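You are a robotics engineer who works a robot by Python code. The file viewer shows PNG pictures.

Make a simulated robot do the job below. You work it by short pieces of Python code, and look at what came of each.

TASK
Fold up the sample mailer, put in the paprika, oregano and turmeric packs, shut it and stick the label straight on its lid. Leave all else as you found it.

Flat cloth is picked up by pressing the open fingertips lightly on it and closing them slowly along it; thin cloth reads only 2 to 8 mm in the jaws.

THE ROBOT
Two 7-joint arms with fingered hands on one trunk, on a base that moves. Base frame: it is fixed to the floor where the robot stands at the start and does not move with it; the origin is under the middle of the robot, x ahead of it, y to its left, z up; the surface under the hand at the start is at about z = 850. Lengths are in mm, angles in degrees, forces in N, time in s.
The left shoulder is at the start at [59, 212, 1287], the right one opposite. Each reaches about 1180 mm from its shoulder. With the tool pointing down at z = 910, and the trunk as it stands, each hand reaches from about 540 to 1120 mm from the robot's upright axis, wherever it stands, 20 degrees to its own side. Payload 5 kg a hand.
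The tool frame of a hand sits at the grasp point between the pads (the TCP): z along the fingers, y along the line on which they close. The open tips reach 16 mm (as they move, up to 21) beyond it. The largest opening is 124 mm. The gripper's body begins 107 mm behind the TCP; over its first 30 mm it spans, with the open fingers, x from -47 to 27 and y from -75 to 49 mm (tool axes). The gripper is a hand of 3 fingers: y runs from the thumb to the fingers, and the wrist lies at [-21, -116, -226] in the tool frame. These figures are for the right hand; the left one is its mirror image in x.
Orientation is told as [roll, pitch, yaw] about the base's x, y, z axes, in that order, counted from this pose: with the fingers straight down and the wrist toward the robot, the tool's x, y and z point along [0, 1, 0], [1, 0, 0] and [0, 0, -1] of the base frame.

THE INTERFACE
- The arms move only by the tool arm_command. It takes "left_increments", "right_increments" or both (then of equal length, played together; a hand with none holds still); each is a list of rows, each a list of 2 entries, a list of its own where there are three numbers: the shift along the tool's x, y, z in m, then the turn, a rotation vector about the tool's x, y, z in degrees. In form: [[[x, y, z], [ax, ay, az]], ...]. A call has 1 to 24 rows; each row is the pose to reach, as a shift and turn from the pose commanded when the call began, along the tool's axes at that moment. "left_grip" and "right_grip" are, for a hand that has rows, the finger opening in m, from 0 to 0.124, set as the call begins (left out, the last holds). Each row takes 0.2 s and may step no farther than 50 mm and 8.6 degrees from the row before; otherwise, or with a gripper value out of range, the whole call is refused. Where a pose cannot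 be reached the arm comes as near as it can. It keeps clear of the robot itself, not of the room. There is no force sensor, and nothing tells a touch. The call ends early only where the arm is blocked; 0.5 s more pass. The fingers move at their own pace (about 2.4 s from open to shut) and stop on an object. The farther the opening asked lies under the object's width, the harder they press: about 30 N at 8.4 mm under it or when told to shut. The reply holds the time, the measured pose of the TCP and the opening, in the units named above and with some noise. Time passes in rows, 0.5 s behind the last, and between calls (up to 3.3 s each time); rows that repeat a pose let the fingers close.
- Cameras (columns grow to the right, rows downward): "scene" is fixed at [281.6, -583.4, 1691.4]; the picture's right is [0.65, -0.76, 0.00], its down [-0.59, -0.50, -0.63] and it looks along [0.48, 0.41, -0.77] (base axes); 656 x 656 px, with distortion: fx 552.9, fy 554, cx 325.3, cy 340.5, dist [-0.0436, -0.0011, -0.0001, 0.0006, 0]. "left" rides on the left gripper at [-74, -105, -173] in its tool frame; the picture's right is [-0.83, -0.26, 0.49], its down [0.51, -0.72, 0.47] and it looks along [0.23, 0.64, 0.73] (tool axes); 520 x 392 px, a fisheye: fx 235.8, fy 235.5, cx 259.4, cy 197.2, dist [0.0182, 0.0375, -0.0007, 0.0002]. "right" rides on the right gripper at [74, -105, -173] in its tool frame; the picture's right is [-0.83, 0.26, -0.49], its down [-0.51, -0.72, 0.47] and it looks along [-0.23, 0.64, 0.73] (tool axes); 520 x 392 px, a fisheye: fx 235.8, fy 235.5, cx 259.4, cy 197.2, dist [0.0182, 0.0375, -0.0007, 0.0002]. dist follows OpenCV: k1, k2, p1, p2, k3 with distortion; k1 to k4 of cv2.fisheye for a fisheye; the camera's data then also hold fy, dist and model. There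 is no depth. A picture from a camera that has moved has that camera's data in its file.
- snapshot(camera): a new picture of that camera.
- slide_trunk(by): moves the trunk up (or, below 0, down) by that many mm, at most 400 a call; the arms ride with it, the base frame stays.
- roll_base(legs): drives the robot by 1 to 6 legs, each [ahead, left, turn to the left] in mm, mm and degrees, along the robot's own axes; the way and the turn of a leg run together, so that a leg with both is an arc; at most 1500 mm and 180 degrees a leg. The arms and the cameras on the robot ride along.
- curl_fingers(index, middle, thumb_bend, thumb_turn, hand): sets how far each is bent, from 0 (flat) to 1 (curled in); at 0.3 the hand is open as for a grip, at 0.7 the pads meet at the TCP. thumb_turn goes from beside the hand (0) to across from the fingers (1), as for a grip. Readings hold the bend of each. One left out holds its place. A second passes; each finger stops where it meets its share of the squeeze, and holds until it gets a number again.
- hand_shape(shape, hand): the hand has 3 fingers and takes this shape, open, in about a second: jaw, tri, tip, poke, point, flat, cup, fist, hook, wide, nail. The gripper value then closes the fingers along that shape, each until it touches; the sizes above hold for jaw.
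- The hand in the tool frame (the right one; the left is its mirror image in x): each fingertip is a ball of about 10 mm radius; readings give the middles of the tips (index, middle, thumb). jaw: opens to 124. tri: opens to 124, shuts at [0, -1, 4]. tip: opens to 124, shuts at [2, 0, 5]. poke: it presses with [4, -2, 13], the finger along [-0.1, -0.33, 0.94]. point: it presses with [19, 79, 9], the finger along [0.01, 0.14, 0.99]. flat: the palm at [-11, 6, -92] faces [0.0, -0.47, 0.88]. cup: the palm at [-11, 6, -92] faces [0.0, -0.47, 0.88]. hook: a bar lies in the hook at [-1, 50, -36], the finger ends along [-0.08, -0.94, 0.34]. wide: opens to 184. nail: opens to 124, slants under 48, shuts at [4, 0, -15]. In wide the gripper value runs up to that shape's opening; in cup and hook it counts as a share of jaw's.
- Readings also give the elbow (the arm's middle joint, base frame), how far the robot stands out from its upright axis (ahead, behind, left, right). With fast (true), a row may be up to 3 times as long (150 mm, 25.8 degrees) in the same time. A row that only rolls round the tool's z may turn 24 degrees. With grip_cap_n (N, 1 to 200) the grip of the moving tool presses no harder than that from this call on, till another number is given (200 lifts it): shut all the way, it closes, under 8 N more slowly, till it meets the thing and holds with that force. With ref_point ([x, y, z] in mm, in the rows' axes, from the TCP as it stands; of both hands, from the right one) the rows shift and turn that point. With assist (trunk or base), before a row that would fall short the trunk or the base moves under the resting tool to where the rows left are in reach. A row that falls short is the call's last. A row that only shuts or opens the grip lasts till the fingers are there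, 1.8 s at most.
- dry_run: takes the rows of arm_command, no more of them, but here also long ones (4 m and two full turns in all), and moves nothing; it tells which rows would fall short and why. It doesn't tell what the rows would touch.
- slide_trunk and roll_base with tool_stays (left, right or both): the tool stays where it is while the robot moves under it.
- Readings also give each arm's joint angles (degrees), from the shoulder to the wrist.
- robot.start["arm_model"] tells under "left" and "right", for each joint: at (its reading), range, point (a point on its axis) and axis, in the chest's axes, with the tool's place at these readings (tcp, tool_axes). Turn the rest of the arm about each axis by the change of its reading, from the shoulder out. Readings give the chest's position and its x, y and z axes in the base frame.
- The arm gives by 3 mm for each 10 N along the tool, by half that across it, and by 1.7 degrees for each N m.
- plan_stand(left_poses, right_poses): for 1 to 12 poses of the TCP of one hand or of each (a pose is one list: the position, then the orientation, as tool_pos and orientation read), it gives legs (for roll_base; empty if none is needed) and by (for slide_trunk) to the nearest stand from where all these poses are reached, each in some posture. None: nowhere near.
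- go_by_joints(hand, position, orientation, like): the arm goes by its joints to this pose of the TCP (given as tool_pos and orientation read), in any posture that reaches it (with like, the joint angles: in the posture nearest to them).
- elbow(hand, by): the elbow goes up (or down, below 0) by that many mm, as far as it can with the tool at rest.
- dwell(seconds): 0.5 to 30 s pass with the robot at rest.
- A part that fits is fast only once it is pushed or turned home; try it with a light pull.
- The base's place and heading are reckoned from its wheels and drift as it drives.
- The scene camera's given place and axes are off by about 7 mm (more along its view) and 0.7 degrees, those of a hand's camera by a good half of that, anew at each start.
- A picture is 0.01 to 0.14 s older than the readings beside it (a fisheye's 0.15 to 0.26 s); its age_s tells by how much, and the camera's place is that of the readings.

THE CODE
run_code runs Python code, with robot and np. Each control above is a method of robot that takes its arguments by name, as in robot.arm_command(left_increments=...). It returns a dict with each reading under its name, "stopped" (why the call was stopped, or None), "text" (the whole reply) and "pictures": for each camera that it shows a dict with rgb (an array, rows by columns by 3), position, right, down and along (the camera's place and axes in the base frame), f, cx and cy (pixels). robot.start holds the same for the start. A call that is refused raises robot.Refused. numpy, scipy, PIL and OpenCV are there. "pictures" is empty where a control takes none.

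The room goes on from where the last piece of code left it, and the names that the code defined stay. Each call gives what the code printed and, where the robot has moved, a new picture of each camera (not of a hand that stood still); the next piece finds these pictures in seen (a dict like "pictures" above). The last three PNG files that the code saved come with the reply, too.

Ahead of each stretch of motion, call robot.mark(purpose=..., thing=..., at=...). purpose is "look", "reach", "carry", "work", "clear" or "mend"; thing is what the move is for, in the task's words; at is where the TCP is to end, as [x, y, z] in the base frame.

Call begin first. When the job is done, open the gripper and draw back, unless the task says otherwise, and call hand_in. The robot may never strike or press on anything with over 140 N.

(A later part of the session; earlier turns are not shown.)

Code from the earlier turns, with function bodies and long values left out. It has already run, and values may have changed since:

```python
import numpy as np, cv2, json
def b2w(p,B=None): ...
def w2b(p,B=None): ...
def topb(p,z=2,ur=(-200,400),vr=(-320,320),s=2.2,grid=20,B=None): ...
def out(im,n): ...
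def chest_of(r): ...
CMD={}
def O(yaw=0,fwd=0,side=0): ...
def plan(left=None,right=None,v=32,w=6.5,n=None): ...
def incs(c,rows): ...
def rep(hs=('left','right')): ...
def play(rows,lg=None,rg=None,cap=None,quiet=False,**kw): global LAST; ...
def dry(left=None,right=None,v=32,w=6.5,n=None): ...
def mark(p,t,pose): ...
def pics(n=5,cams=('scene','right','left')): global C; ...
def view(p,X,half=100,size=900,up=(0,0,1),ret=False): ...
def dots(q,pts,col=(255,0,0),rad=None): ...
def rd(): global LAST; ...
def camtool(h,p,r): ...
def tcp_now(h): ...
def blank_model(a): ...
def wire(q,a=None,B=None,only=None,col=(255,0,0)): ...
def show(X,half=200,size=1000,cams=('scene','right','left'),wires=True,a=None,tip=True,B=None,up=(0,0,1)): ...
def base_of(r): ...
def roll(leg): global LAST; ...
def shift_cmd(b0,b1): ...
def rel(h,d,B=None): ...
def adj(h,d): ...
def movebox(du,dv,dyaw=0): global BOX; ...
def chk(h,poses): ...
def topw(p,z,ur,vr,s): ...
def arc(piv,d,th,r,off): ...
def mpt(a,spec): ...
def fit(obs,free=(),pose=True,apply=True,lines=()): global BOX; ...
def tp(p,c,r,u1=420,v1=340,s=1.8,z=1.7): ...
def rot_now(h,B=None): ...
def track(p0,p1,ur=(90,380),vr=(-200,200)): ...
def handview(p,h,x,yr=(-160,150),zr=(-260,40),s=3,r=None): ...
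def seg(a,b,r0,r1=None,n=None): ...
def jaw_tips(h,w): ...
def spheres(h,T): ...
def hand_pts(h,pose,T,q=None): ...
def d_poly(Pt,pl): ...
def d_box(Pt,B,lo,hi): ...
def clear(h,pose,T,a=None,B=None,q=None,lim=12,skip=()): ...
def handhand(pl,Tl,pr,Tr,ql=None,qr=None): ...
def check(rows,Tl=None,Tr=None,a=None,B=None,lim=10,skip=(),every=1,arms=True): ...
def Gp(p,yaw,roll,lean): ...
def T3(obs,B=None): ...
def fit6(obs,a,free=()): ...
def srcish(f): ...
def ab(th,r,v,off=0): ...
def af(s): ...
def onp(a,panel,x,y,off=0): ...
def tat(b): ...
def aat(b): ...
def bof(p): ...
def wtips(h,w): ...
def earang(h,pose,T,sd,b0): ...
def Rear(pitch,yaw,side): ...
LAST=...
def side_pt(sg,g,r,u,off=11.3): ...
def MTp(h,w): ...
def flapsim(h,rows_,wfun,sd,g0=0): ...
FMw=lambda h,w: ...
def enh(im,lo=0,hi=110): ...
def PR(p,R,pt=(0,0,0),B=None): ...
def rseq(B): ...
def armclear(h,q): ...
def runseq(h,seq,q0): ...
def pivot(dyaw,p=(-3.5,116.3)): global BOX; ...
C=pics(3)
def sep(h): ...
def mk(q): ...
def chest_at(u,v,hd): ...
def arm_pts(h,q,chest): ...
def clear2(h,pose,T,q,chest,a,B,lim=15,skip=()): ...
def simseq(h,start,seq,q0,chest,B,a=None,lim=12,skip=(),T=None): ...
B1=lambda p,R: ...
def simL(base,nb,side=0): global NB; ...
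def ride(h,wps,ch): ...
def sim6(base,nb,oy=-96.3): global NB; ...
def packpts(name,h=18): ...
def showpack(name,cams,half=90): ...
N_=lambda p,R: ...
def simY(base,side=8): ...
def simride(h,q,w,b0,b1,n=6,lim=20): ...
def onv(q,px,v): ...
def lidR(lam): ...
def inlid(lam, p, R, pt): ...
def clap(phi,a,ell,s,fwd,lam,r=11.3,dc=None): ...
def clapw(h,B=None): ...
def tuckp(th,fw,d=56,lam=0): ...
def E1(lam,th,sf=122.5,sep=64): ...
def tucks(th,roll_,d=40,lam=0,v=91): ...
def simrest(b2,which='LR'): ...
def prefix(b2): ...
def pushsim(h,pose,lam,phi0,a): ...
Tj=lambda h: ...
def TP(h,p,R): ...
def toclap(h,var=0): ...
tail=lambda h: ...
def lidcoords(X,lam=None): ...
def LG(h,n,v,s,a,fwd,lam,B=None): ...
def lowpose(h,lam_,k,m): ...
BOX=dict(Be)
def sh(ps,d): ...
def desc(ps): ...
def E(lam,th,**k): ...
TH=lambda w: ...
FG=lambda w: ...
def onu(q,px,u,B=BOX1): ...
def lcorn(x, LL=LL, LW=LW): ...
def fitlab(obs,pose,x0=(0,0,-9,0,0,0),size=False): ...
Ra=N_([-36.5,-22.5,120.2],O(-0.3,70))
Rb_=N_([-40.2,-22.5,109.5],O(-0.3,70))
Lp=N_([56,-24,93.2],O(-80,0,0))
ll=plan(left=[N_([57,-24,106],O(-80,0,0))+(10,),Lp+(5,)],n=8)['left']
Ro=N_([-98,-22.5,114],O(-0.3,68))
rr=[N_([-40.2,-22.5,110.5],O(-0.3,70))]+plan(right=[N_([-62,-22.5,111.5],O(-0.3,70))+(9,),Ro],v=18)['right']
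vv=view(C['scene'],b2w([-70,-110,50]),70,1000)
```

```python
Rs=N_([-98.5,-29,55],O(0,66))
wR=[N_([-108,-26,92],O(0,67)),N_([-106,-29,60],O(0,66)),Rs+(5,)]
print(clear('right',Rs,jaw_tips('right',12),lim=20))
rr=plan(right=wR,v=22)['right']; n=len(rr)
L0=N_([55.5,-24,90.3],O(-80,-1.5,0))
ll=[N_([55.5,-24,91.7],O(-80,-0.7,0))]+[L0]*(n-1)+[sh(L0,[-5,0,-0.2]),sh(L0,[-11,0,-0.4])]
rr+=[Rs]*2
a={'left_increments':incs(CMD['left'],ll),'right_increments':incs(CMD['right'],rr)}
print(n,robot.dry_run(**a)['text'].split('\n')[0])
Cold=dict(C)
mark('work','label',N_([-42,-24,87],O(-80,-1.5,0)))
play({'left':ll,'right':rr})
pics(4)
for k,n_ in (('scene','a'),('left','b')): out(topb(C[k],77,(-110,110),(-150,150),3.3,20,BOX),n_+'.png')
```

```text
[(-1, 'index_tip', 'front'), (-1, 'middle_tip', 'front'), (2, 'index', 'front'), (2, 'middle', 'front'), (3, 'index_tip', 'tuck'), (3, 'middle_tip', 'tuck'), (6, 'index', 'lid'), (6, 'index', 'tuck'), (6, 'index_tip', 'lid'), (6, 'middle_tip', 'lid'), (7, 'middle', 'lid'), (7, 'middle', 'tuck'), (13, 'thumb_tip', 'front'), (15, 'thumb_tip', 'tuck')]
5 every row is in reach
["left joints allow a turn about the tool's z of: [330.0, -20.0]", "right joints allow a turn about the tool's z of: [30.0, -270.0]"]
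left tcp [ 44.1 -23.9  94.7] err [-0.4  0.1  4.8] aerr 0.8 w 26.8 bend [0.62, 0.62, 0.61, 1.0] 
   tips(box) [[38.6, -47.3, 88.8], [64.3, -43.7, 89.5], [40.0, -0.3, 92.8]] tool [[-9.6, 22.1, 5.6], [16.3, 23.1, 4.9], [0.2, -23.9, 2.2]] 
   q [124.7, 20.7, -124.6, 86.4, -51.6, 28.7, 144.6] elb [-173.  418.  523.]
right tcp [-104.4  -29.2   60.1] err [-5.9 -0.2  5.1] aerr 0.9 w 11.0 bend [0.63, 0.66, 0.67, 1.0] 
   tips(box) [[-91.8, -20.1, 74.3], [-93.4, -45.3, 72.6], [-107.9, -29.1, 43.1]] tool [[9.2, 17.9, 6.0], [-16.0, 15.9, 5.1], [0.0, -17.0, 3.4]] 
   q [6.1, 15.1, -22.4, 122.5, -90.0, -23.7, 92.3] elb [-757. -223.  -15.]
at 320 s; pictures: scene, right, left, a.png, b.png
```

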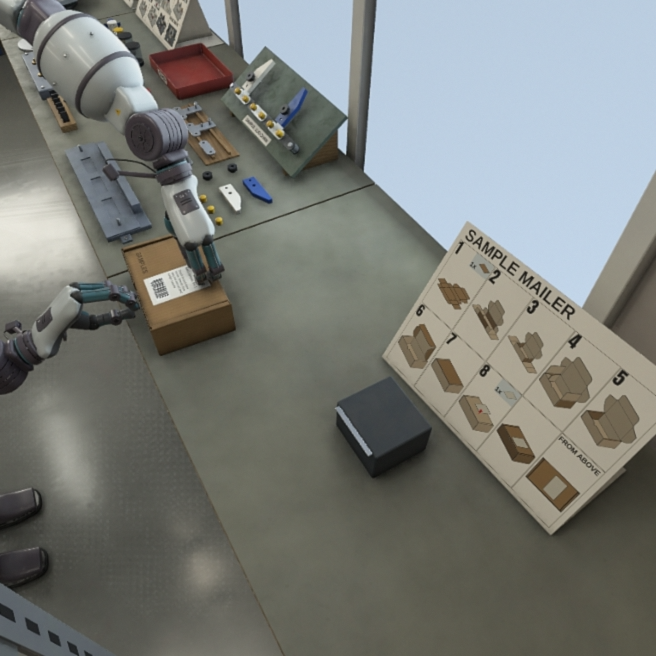

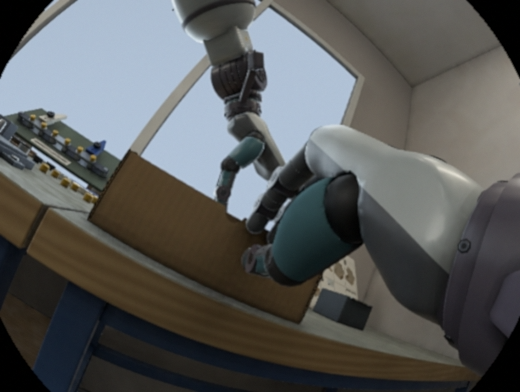

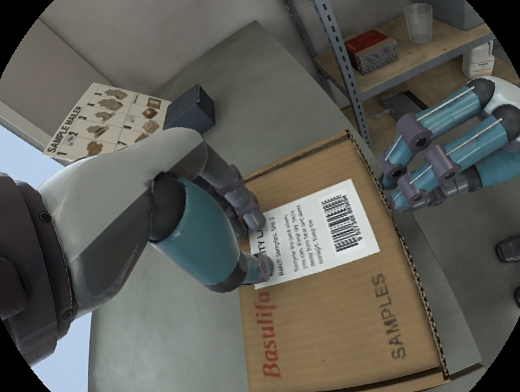

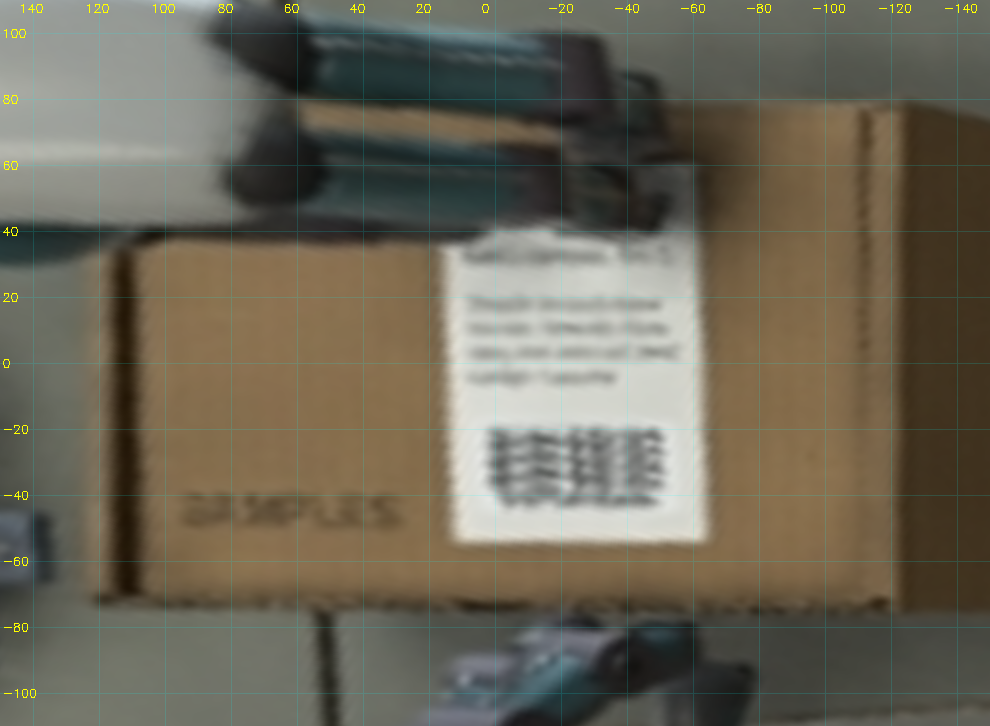

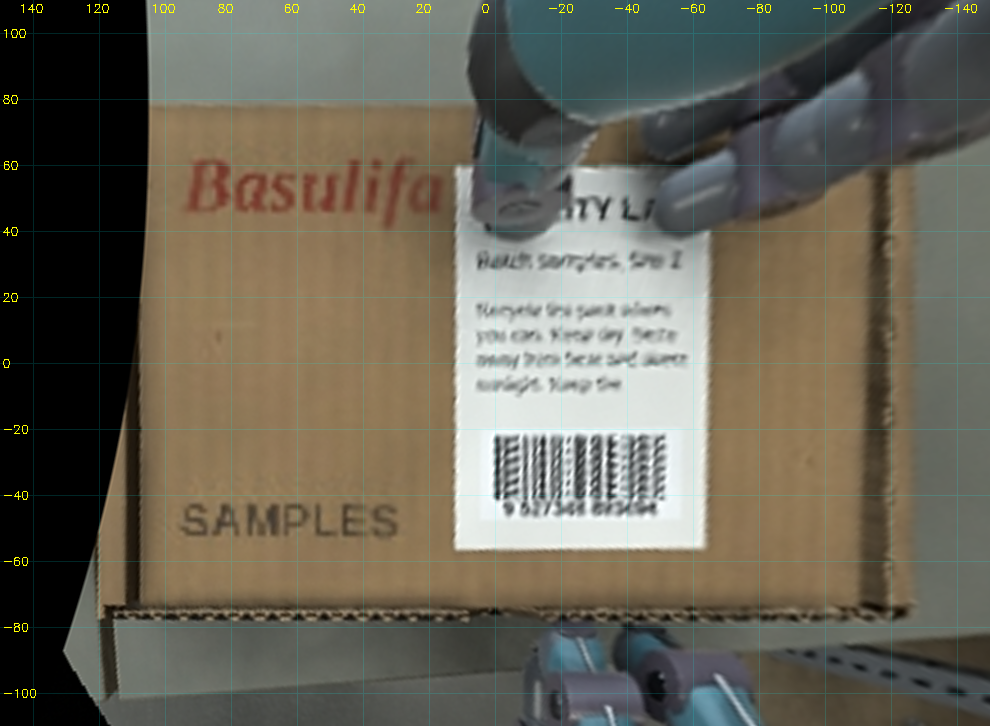

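```python
Le=N_([-42,-25,87.6],O(-80,-1.5,0)); Rs2=sh(Rs,[-3,0,0])
print(handhand(Le,jaw_tips('left',26),Rs2,jaw_tips('right',12)))
ll=plan(left=[N_([32,-24,90.4],O(-80,-1.5,0)),Le],v=12)['left']
rr=[sh(Rs,[-2,0,0])]+[Rs2]*(len(ll)-1)
print(len(ll),robot.dry_run(left_increments=incs(CMD['left'],ll))['text'].split('\n')[0])
mark('work','label',Le)
play({'left':ll,'right':rr})
pics(3); show([0,-10,70],{'scene':150,'right':140,'left':140},wires=False)
```

```text
(27, 'index_tip', 'middle_tip')
8 every row is in reach
["left joints allow a turn about the tool's z of: [340.0, -10.0]", "right joints allow a turn about the tool's z of: [30.0, -270.0]"]
left tcp [-41.1 -25.4  92. ] err [ 0.9 -0.4  4.4] aerr 0.8 w 26.6 bend [0.61, 0.62, 0.61, 1.0] 
   tips(box) [[-44.8, -49.0, 86.1], [-21.9, -44.3, 86.8], [-45.2, -1.8, 90.1]] tool [[-7.9, 22.6, 5.5], [15.5, 22.1, 5.0], [0.2, -23.9, 2.2]] 
   q [133.4, 19.2, -134.6, 101.4, -55.7, 16.1, 156.0] elb [-186.  411.  585.]
right tcp [-101.2  -28.5   55.6] err [0.3 0.5 0.6] aerr 0.1 w 10.7 bend [0.66, 0.66, 0.67, 1.0] 
   tips(box) [[-90.0, -20.3, 67.7], [-90.1, -44.5, 68.0], [-105.0, -28.4, 38.7]] tool [[8.2, 15.6, 5.3], [-16.0, 15.9, 5.1], [0.0, -17.0, 3.4]] 
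   q [5.9, 14.9, -22.3, 122.5, -88.7, -23.6, 90.8] elb [-756. -226.  -15.]
at 322 s; pictures: scene, right, left, a.png, b.png, c.png
```

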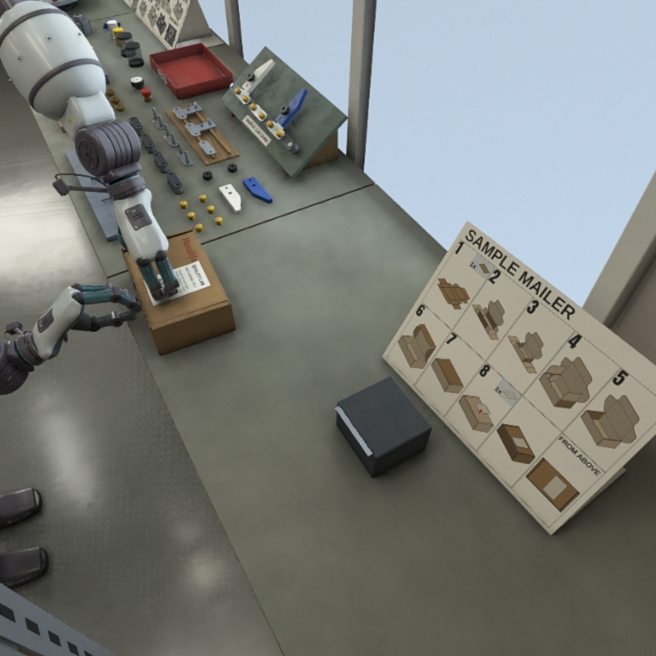

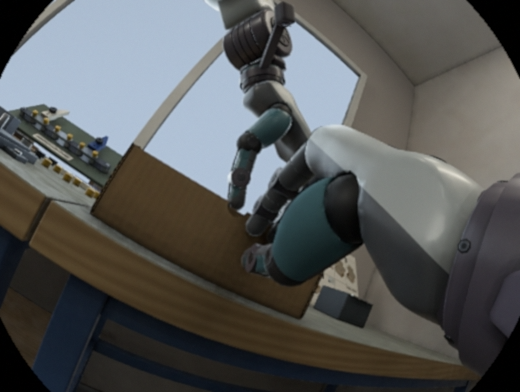

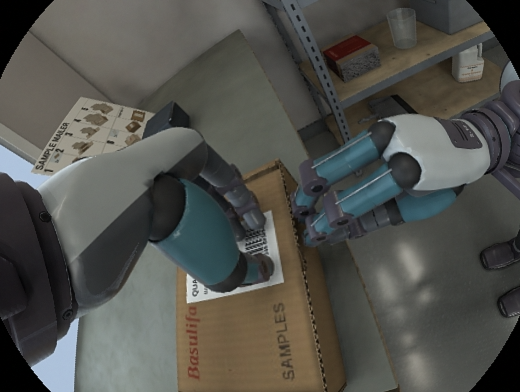

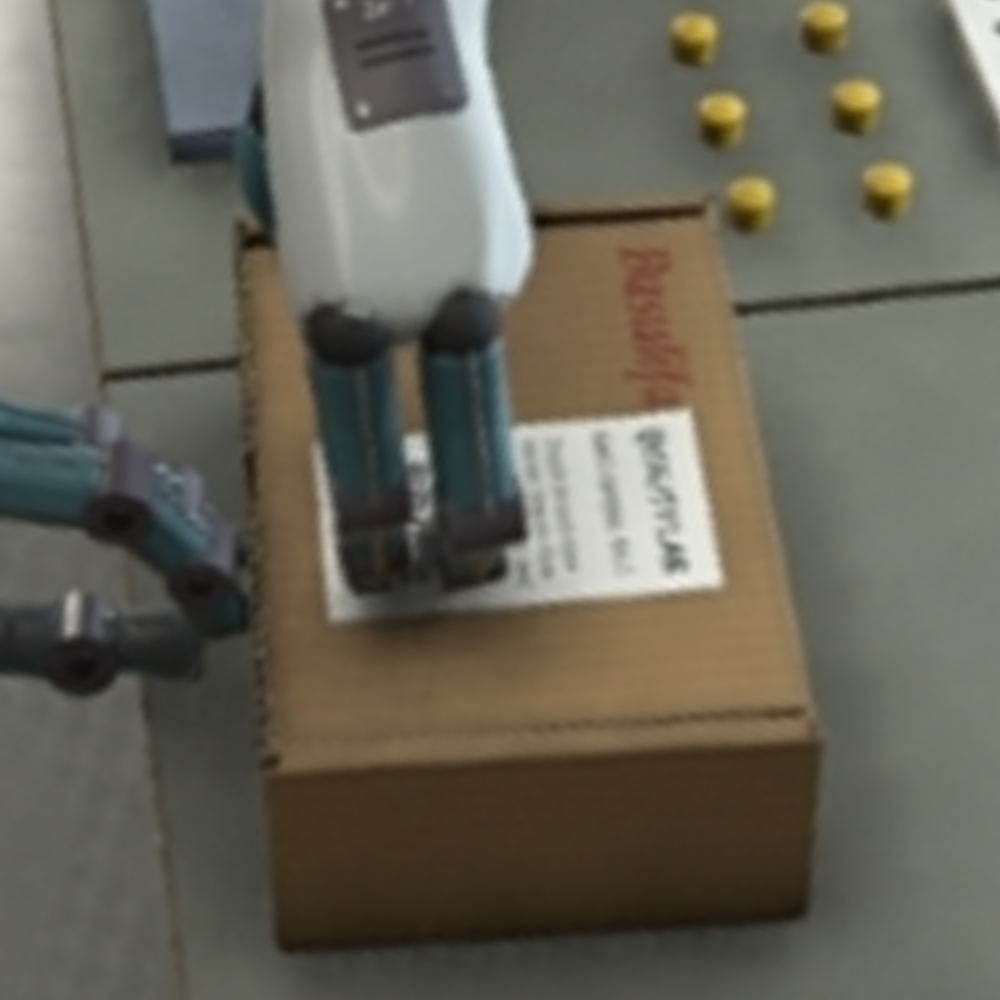

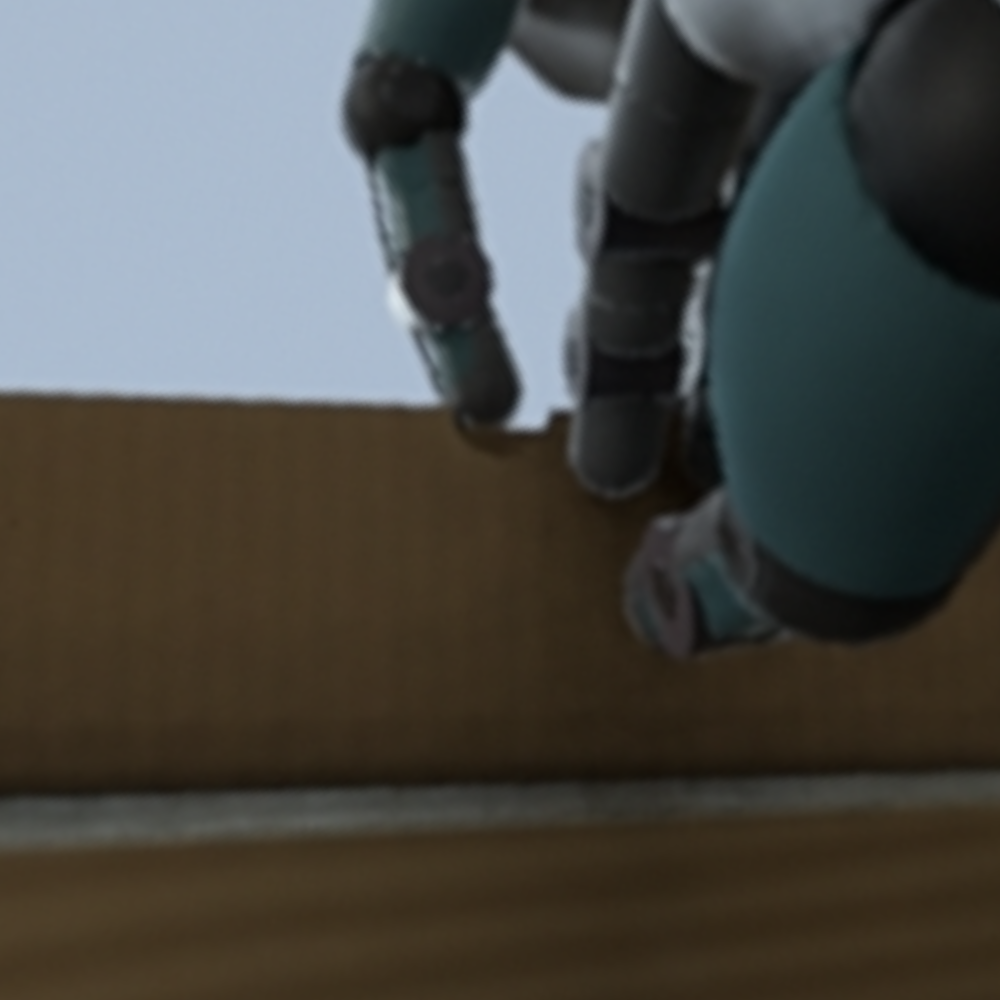

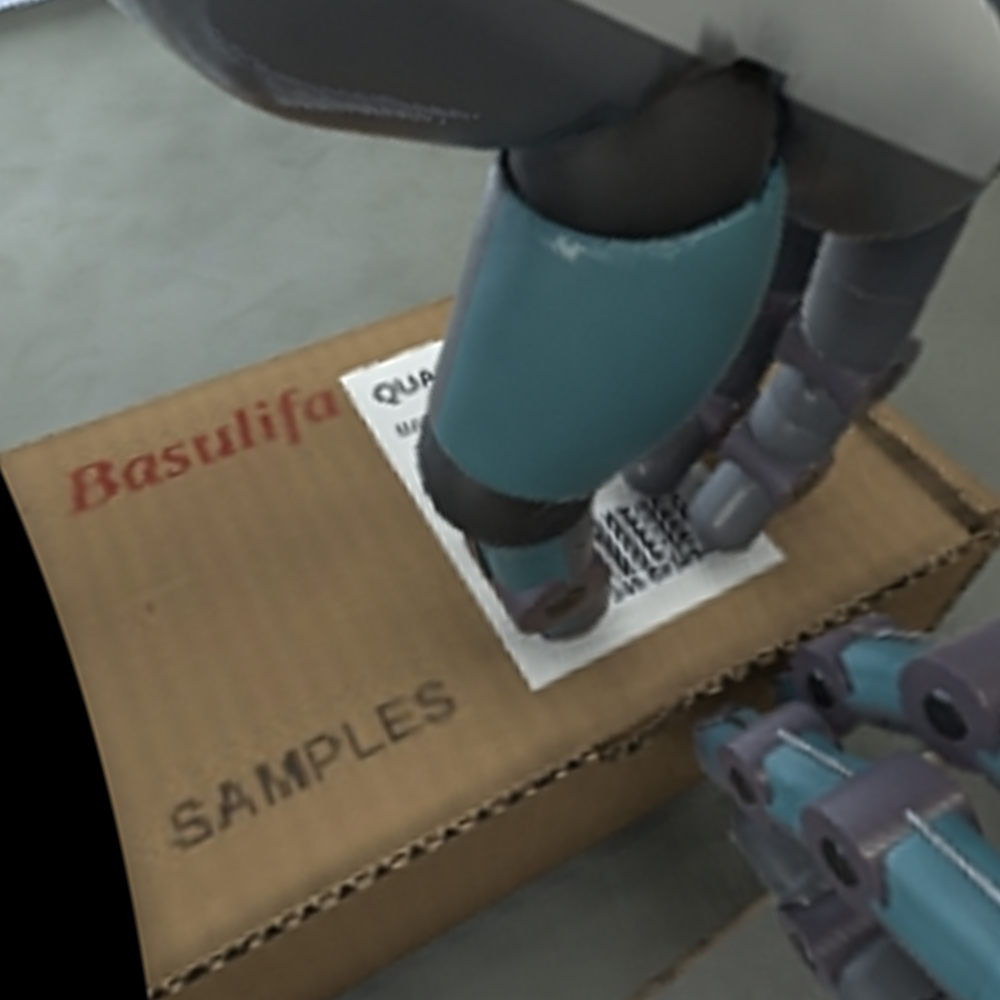

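```python
Lf=N_([-20,110,235],O(-62,12,0)); Rf=N_([-135,-170,150],O(0,55))
wL=[sh(Le,[0,0,32])+(16,),Lf]; wR=[sh(Rs2,[-18,-6,22])+(15,),Rf]
simseq('left',CMD['left'],[('clear',wL,50)],LAST['left_joint angles'],chest_of(LAST),BOX,skip=('base','oregano'),lim=15)
simseq('right',CMD['right'],[('clear',wR,40)],LAST['right_joint angles'],chest_of(LAST),BOX,skip=('base','oregano'),lim=15)
rows=plan(left=wL,right=wR,v=28)
print([handhand(a_,jaw_tips('left',min(90,26+10*(i+1))),b_,jaw_tips('right',min(90,12+10*(i+1))))[0] for i,(a_,b_) in enumerate(zip(rows['left'],rows['right']))])
print([clear('right',b_,jaw_tips('right',min(90,12+10*(i+1))),lim=15)[:1] for i,b_ in enumerate(rows['right'])])
dry(left=wL,right=wR,v=28)
```

```text
clear ik 0 [151, 39, -142, 115, -54, 8, 163] elb [-194, 692, 662] [((7, np.float64(0.1)), 'index_tip', 'lid'), ((7, np.float64(0.1)), 'middle_tip', 'lid'), ((10, np.float64(0.1)), 'thumb_tip', 'lid'), ((14, np.float64(0.1)), 'index', 'lid'), ((15, np.float64(0.1)), 'middle', 'lid')]
clear ik 0 [5, 44, -13, 141, -37, -40, 68] elb [-703, -285, 96] [((8, np.float64(0.11)), 'index_tip', 'front'), ((8, np.float64(0.11)), 'middle_tip', 'front'), ((13, np.float64(0.11)), 'index_tip', 'lid'), ((13, np.float64(0.11)), 'index_tip', 'tuck'), ((13, np.float64(0.11)), 'middle_tip', 'lid'), ((13, np.float64(0.11)), 'middle_tip', 'tuck')]
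[32, 38, 46, 55, 64, 86, 124, 172, 222]
[[(6, 'index_tip', 'front')], [], [], [], [], [], [], [], []]
9 rows: every row is in reach
left fingertips at the last pose, as now bent (base frame): [[707.0, 234.0, 1085.0], [730.0, 237.0, 1085.0], [711.0, 281.0, 1077.0]]
right fingertips at the last pose, as now bent (base frame): [[511.0, 49.0, 1010.0], [502.0, 27.0, 1011.0], [490.0, 49.0, 985.0]]
at 322 s; pictures: scene
```

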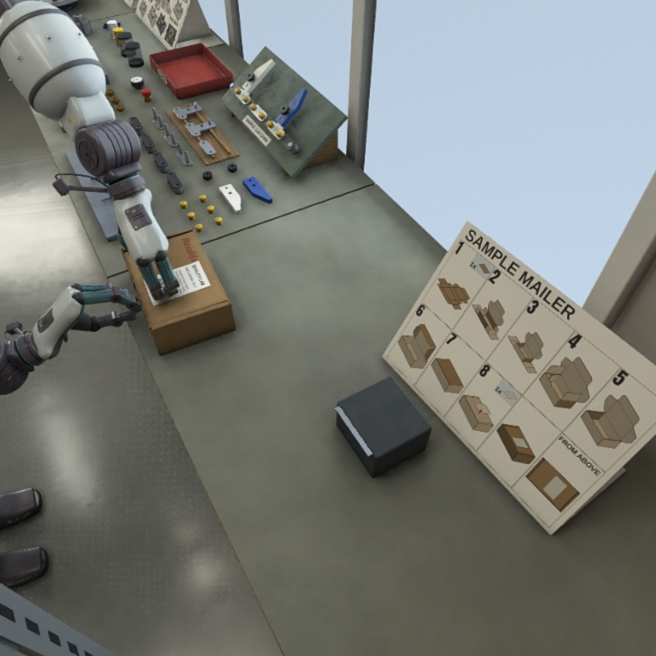

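```python
Lf=N_([-20,120,200],O(-58,36,0)); Rf=N_([-120,-210,150],O(0,62))
wL=[sh(Le,[0,0,32])+(16,),Lf]; wR=[sh(Rs2,[-18,-6,22])+(15,),N_([-128,-90,120],O(0,64)),Rf]
simseq('left',CMD['left'],[('clear',wL,70)],LAST['left_joint angles'],chest_of(LAST),BOX,skip=('base','oregano'),lim=10)
simseq('right',CMD['right'],[('clear',wR,40)],LAST['right_joint angles'],chest_of(LAST),BOX,skip=('base','oregano'),lim=10)
rows=plan(left=wL,right=wR,v=28)
txt=robot.dry_run(**{h+'_increments':incs(CMD[h],rows[h]) for h in rows})['text'].split('\n')[0]; print(txt)
assert 'every row' in txt
mark('clear','mailer',Lf)
play(rows,lg=90,rg=90)
pics(4); show([0,0,60],{'scene':160,'right':170,'left':170},wires=False)
```

```text
clear ik 0 [137, 51, -139, 120, -67, -16, 160] elb [-204, 771, 550] [((8, np.float64(0.1)), 'index_tip', 'lid'), ((8, np.float64(0.1)), 'middle_tip', 'lid')]
clear ik 0 [1, 40, -5, 135, -49, -28, 80] elb [-729, -262, 84] [((9, np.float64(0.1)), 'index_tip', 'front'), ((9, np.float64(0.1)), 'middle_tip', 'front')]
every row is in reach
["left joints allow a turn about the tool's z of: [0.0, -140.0]", "right joints allow a turn about the tool's z of: [70.0, -70.0]"]
left tcp [-21.2 119.5 199.8] err [-1.2 -0.5 -0.2] aerr 0.3 w 90.3 bend [0.41, 0.41, 0.41, 0.99] 
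   tips(box) [[-2.7, 74.8, 227.1], [17.7, 88.4, 228.6], [-43.7, 155.1, 164.1]] tool [[-7.9, 54.6, 5.7], [16.6, 54.9, 4.2], [-0.3, -55.1, 4.3]] 
   q [126.5, 57.1, -125.0, 119.8, -50.6, -8.7, 138.2] elb [-332.  673.  493.]
right tcp [-120.6 -209.9  150.3] err [-0.6  0.1  0.3] aerr 0.2 w 91.5 bend [0.41, 0.41, 0.4, 0.99] 
   tips(box) [[-90.5, -200.6, 195.6], [-91.3, -225.8, 195.0], [-143.0, -210.1, 99.2]] tool [[9.2, 54.1, 5.4], [-16.0, 53.2, 4.9], [-0.2, -55.6, 4.1]] 
   q [0.9, 38.5, -4.5, 135.2, -48.8, -26.4, 78.1] elb [-771. -409.   76.]
at 325 s; pictures: scene, right, left, a.png, b.png, c.png
```

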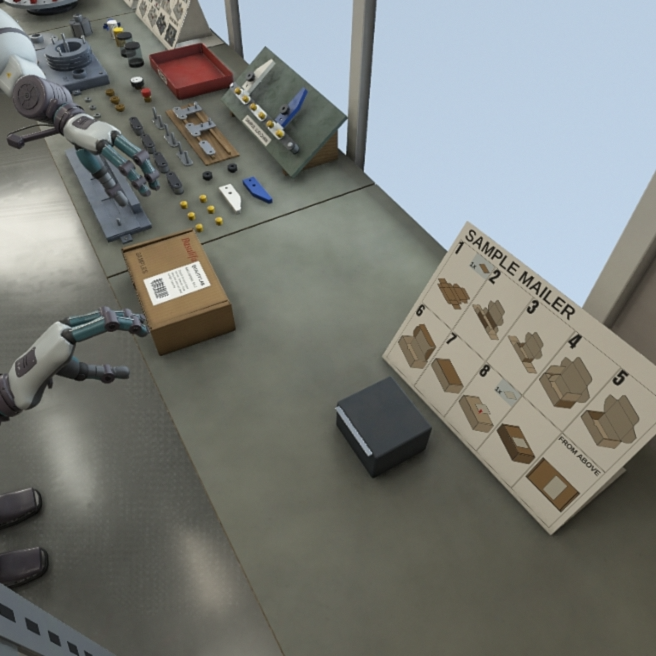

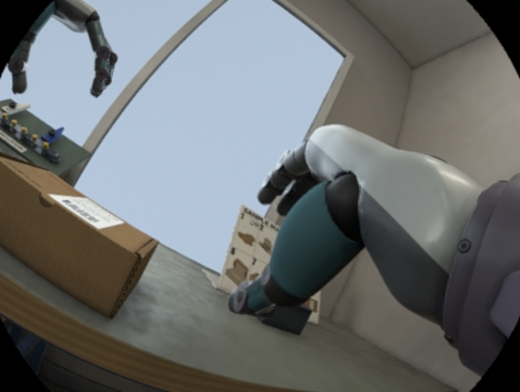

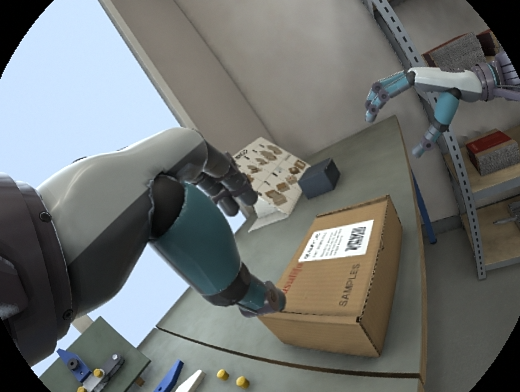

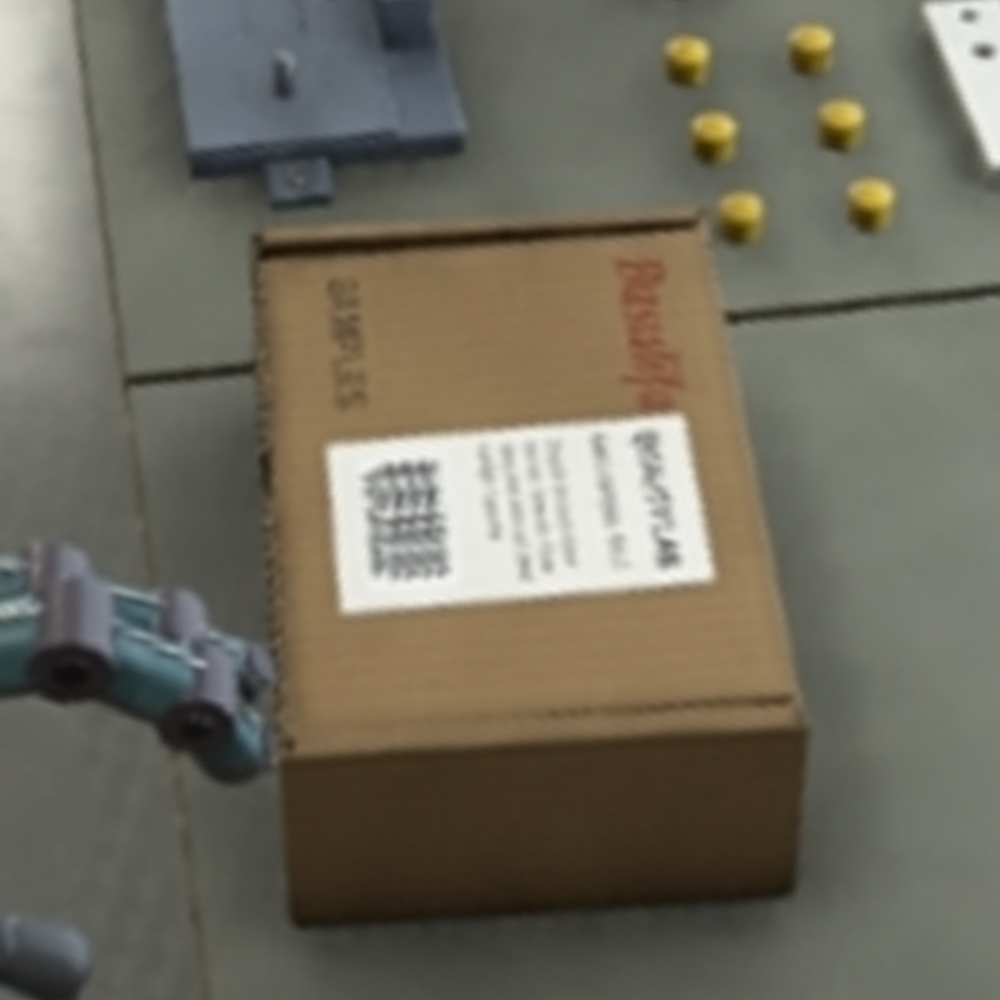

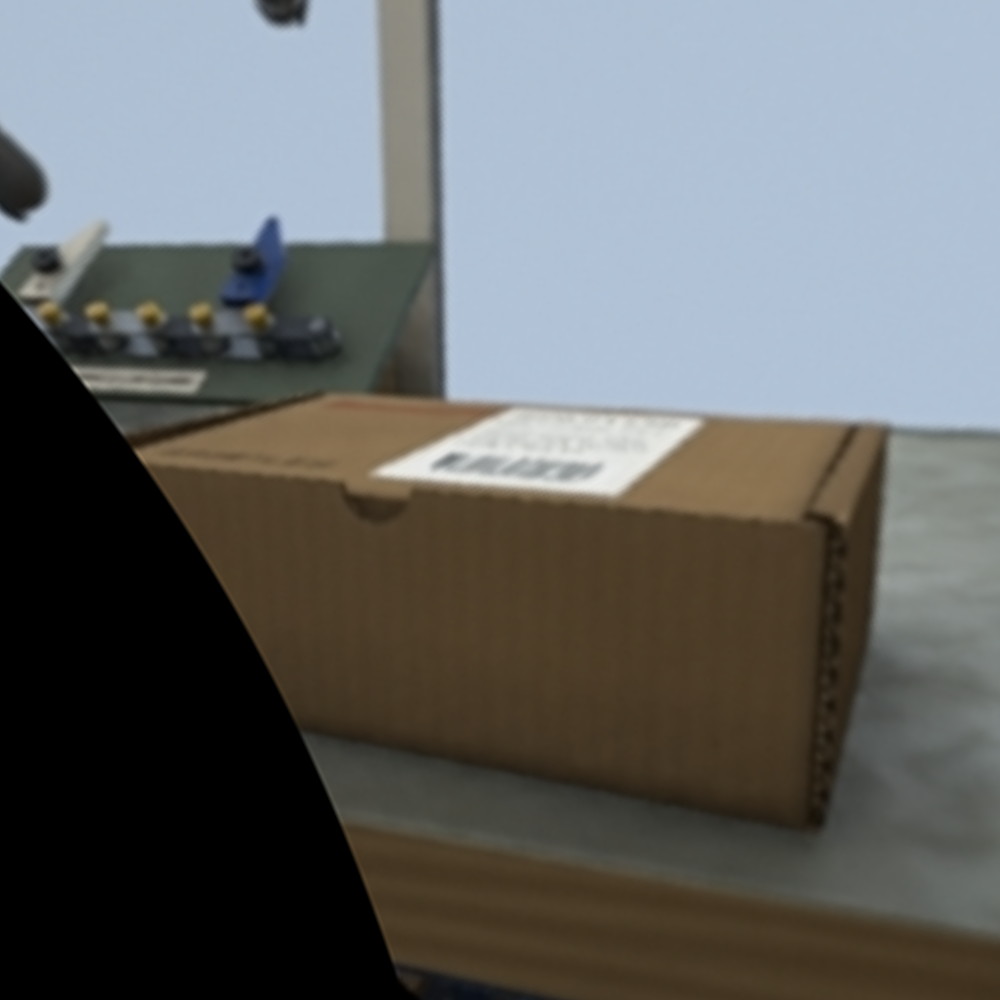

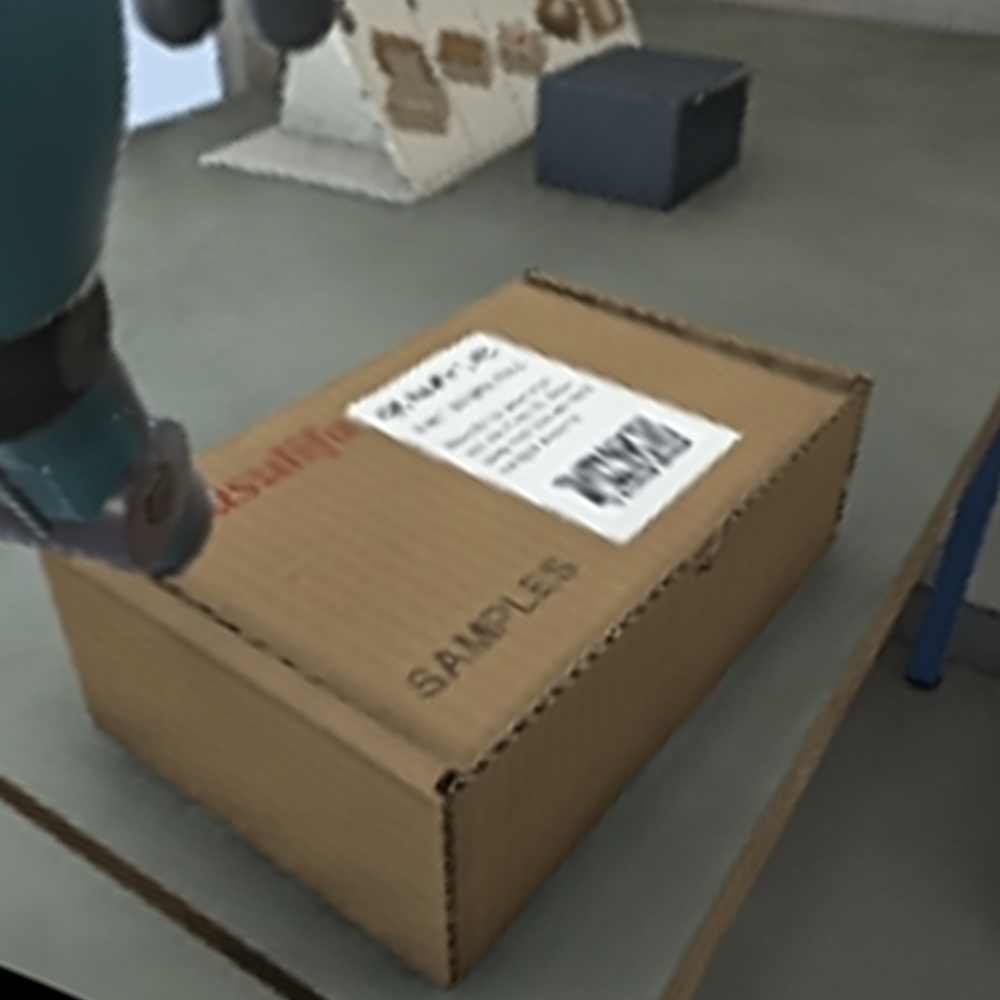

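```python
pics(5)
s0=robot.start['pictures']['scene']['rgb']; s1=C['scene']['rgb']
out(np.hstack([s0,s1]),'a.png')
t=topb(C['scene'],76.5,(-110,110),(-150,150),3.3,0,BOX); out(t,'b.png')
m=(t.min(axis=2)>170).astype(np.uint8); cs,_=cv2.findContours(m,cv2.RETR_EXTERNAL,cv2.CHAIN_APPROX_NONE); c_=max(cs,key=cv2.contourArea); r_=cv2.minAreaRect(c_); print('scene',np.array(r_[1])/3.3,r_[2],110-r_[0][1]/3.3,150-r_[0][0]/3.3)
t=topb(C['left'],76.5,(-110,110),(-150,150),3.3,20,BOX); out(t,'c.png')
```

```text
scene [116.71898119  76.43341989] 88.00211334228516 3.466436212713063 -23.259998668323874
at 325 s; pictures: a.png, b.png, c.png
```

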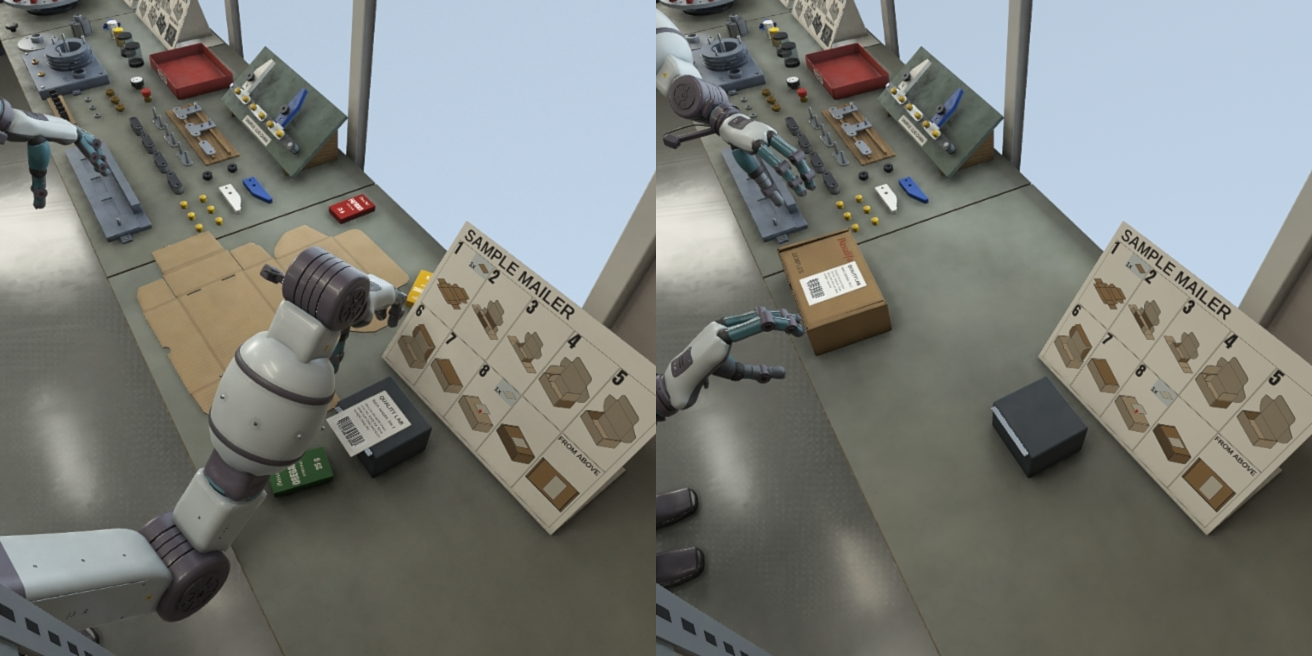

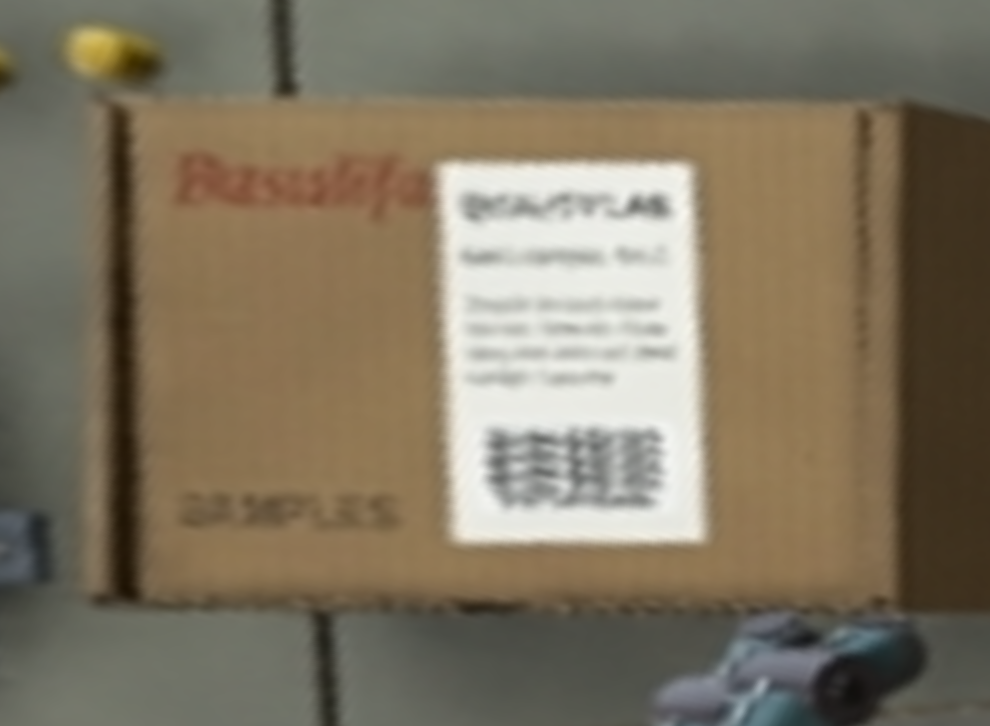

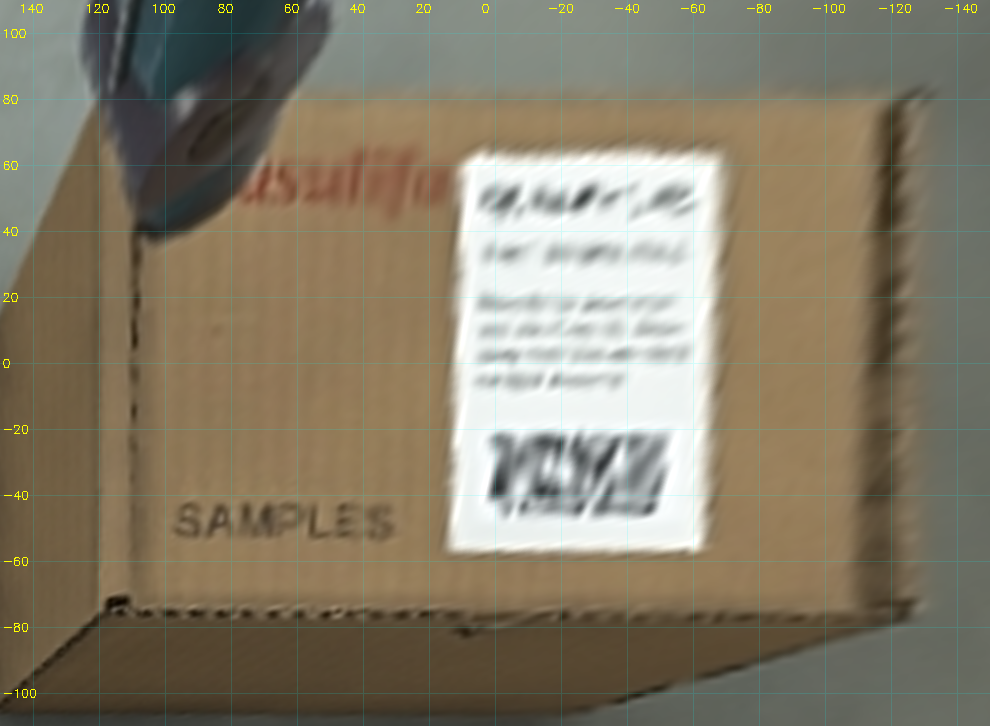

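Request:
hand_in()

```text
Handed in.
```

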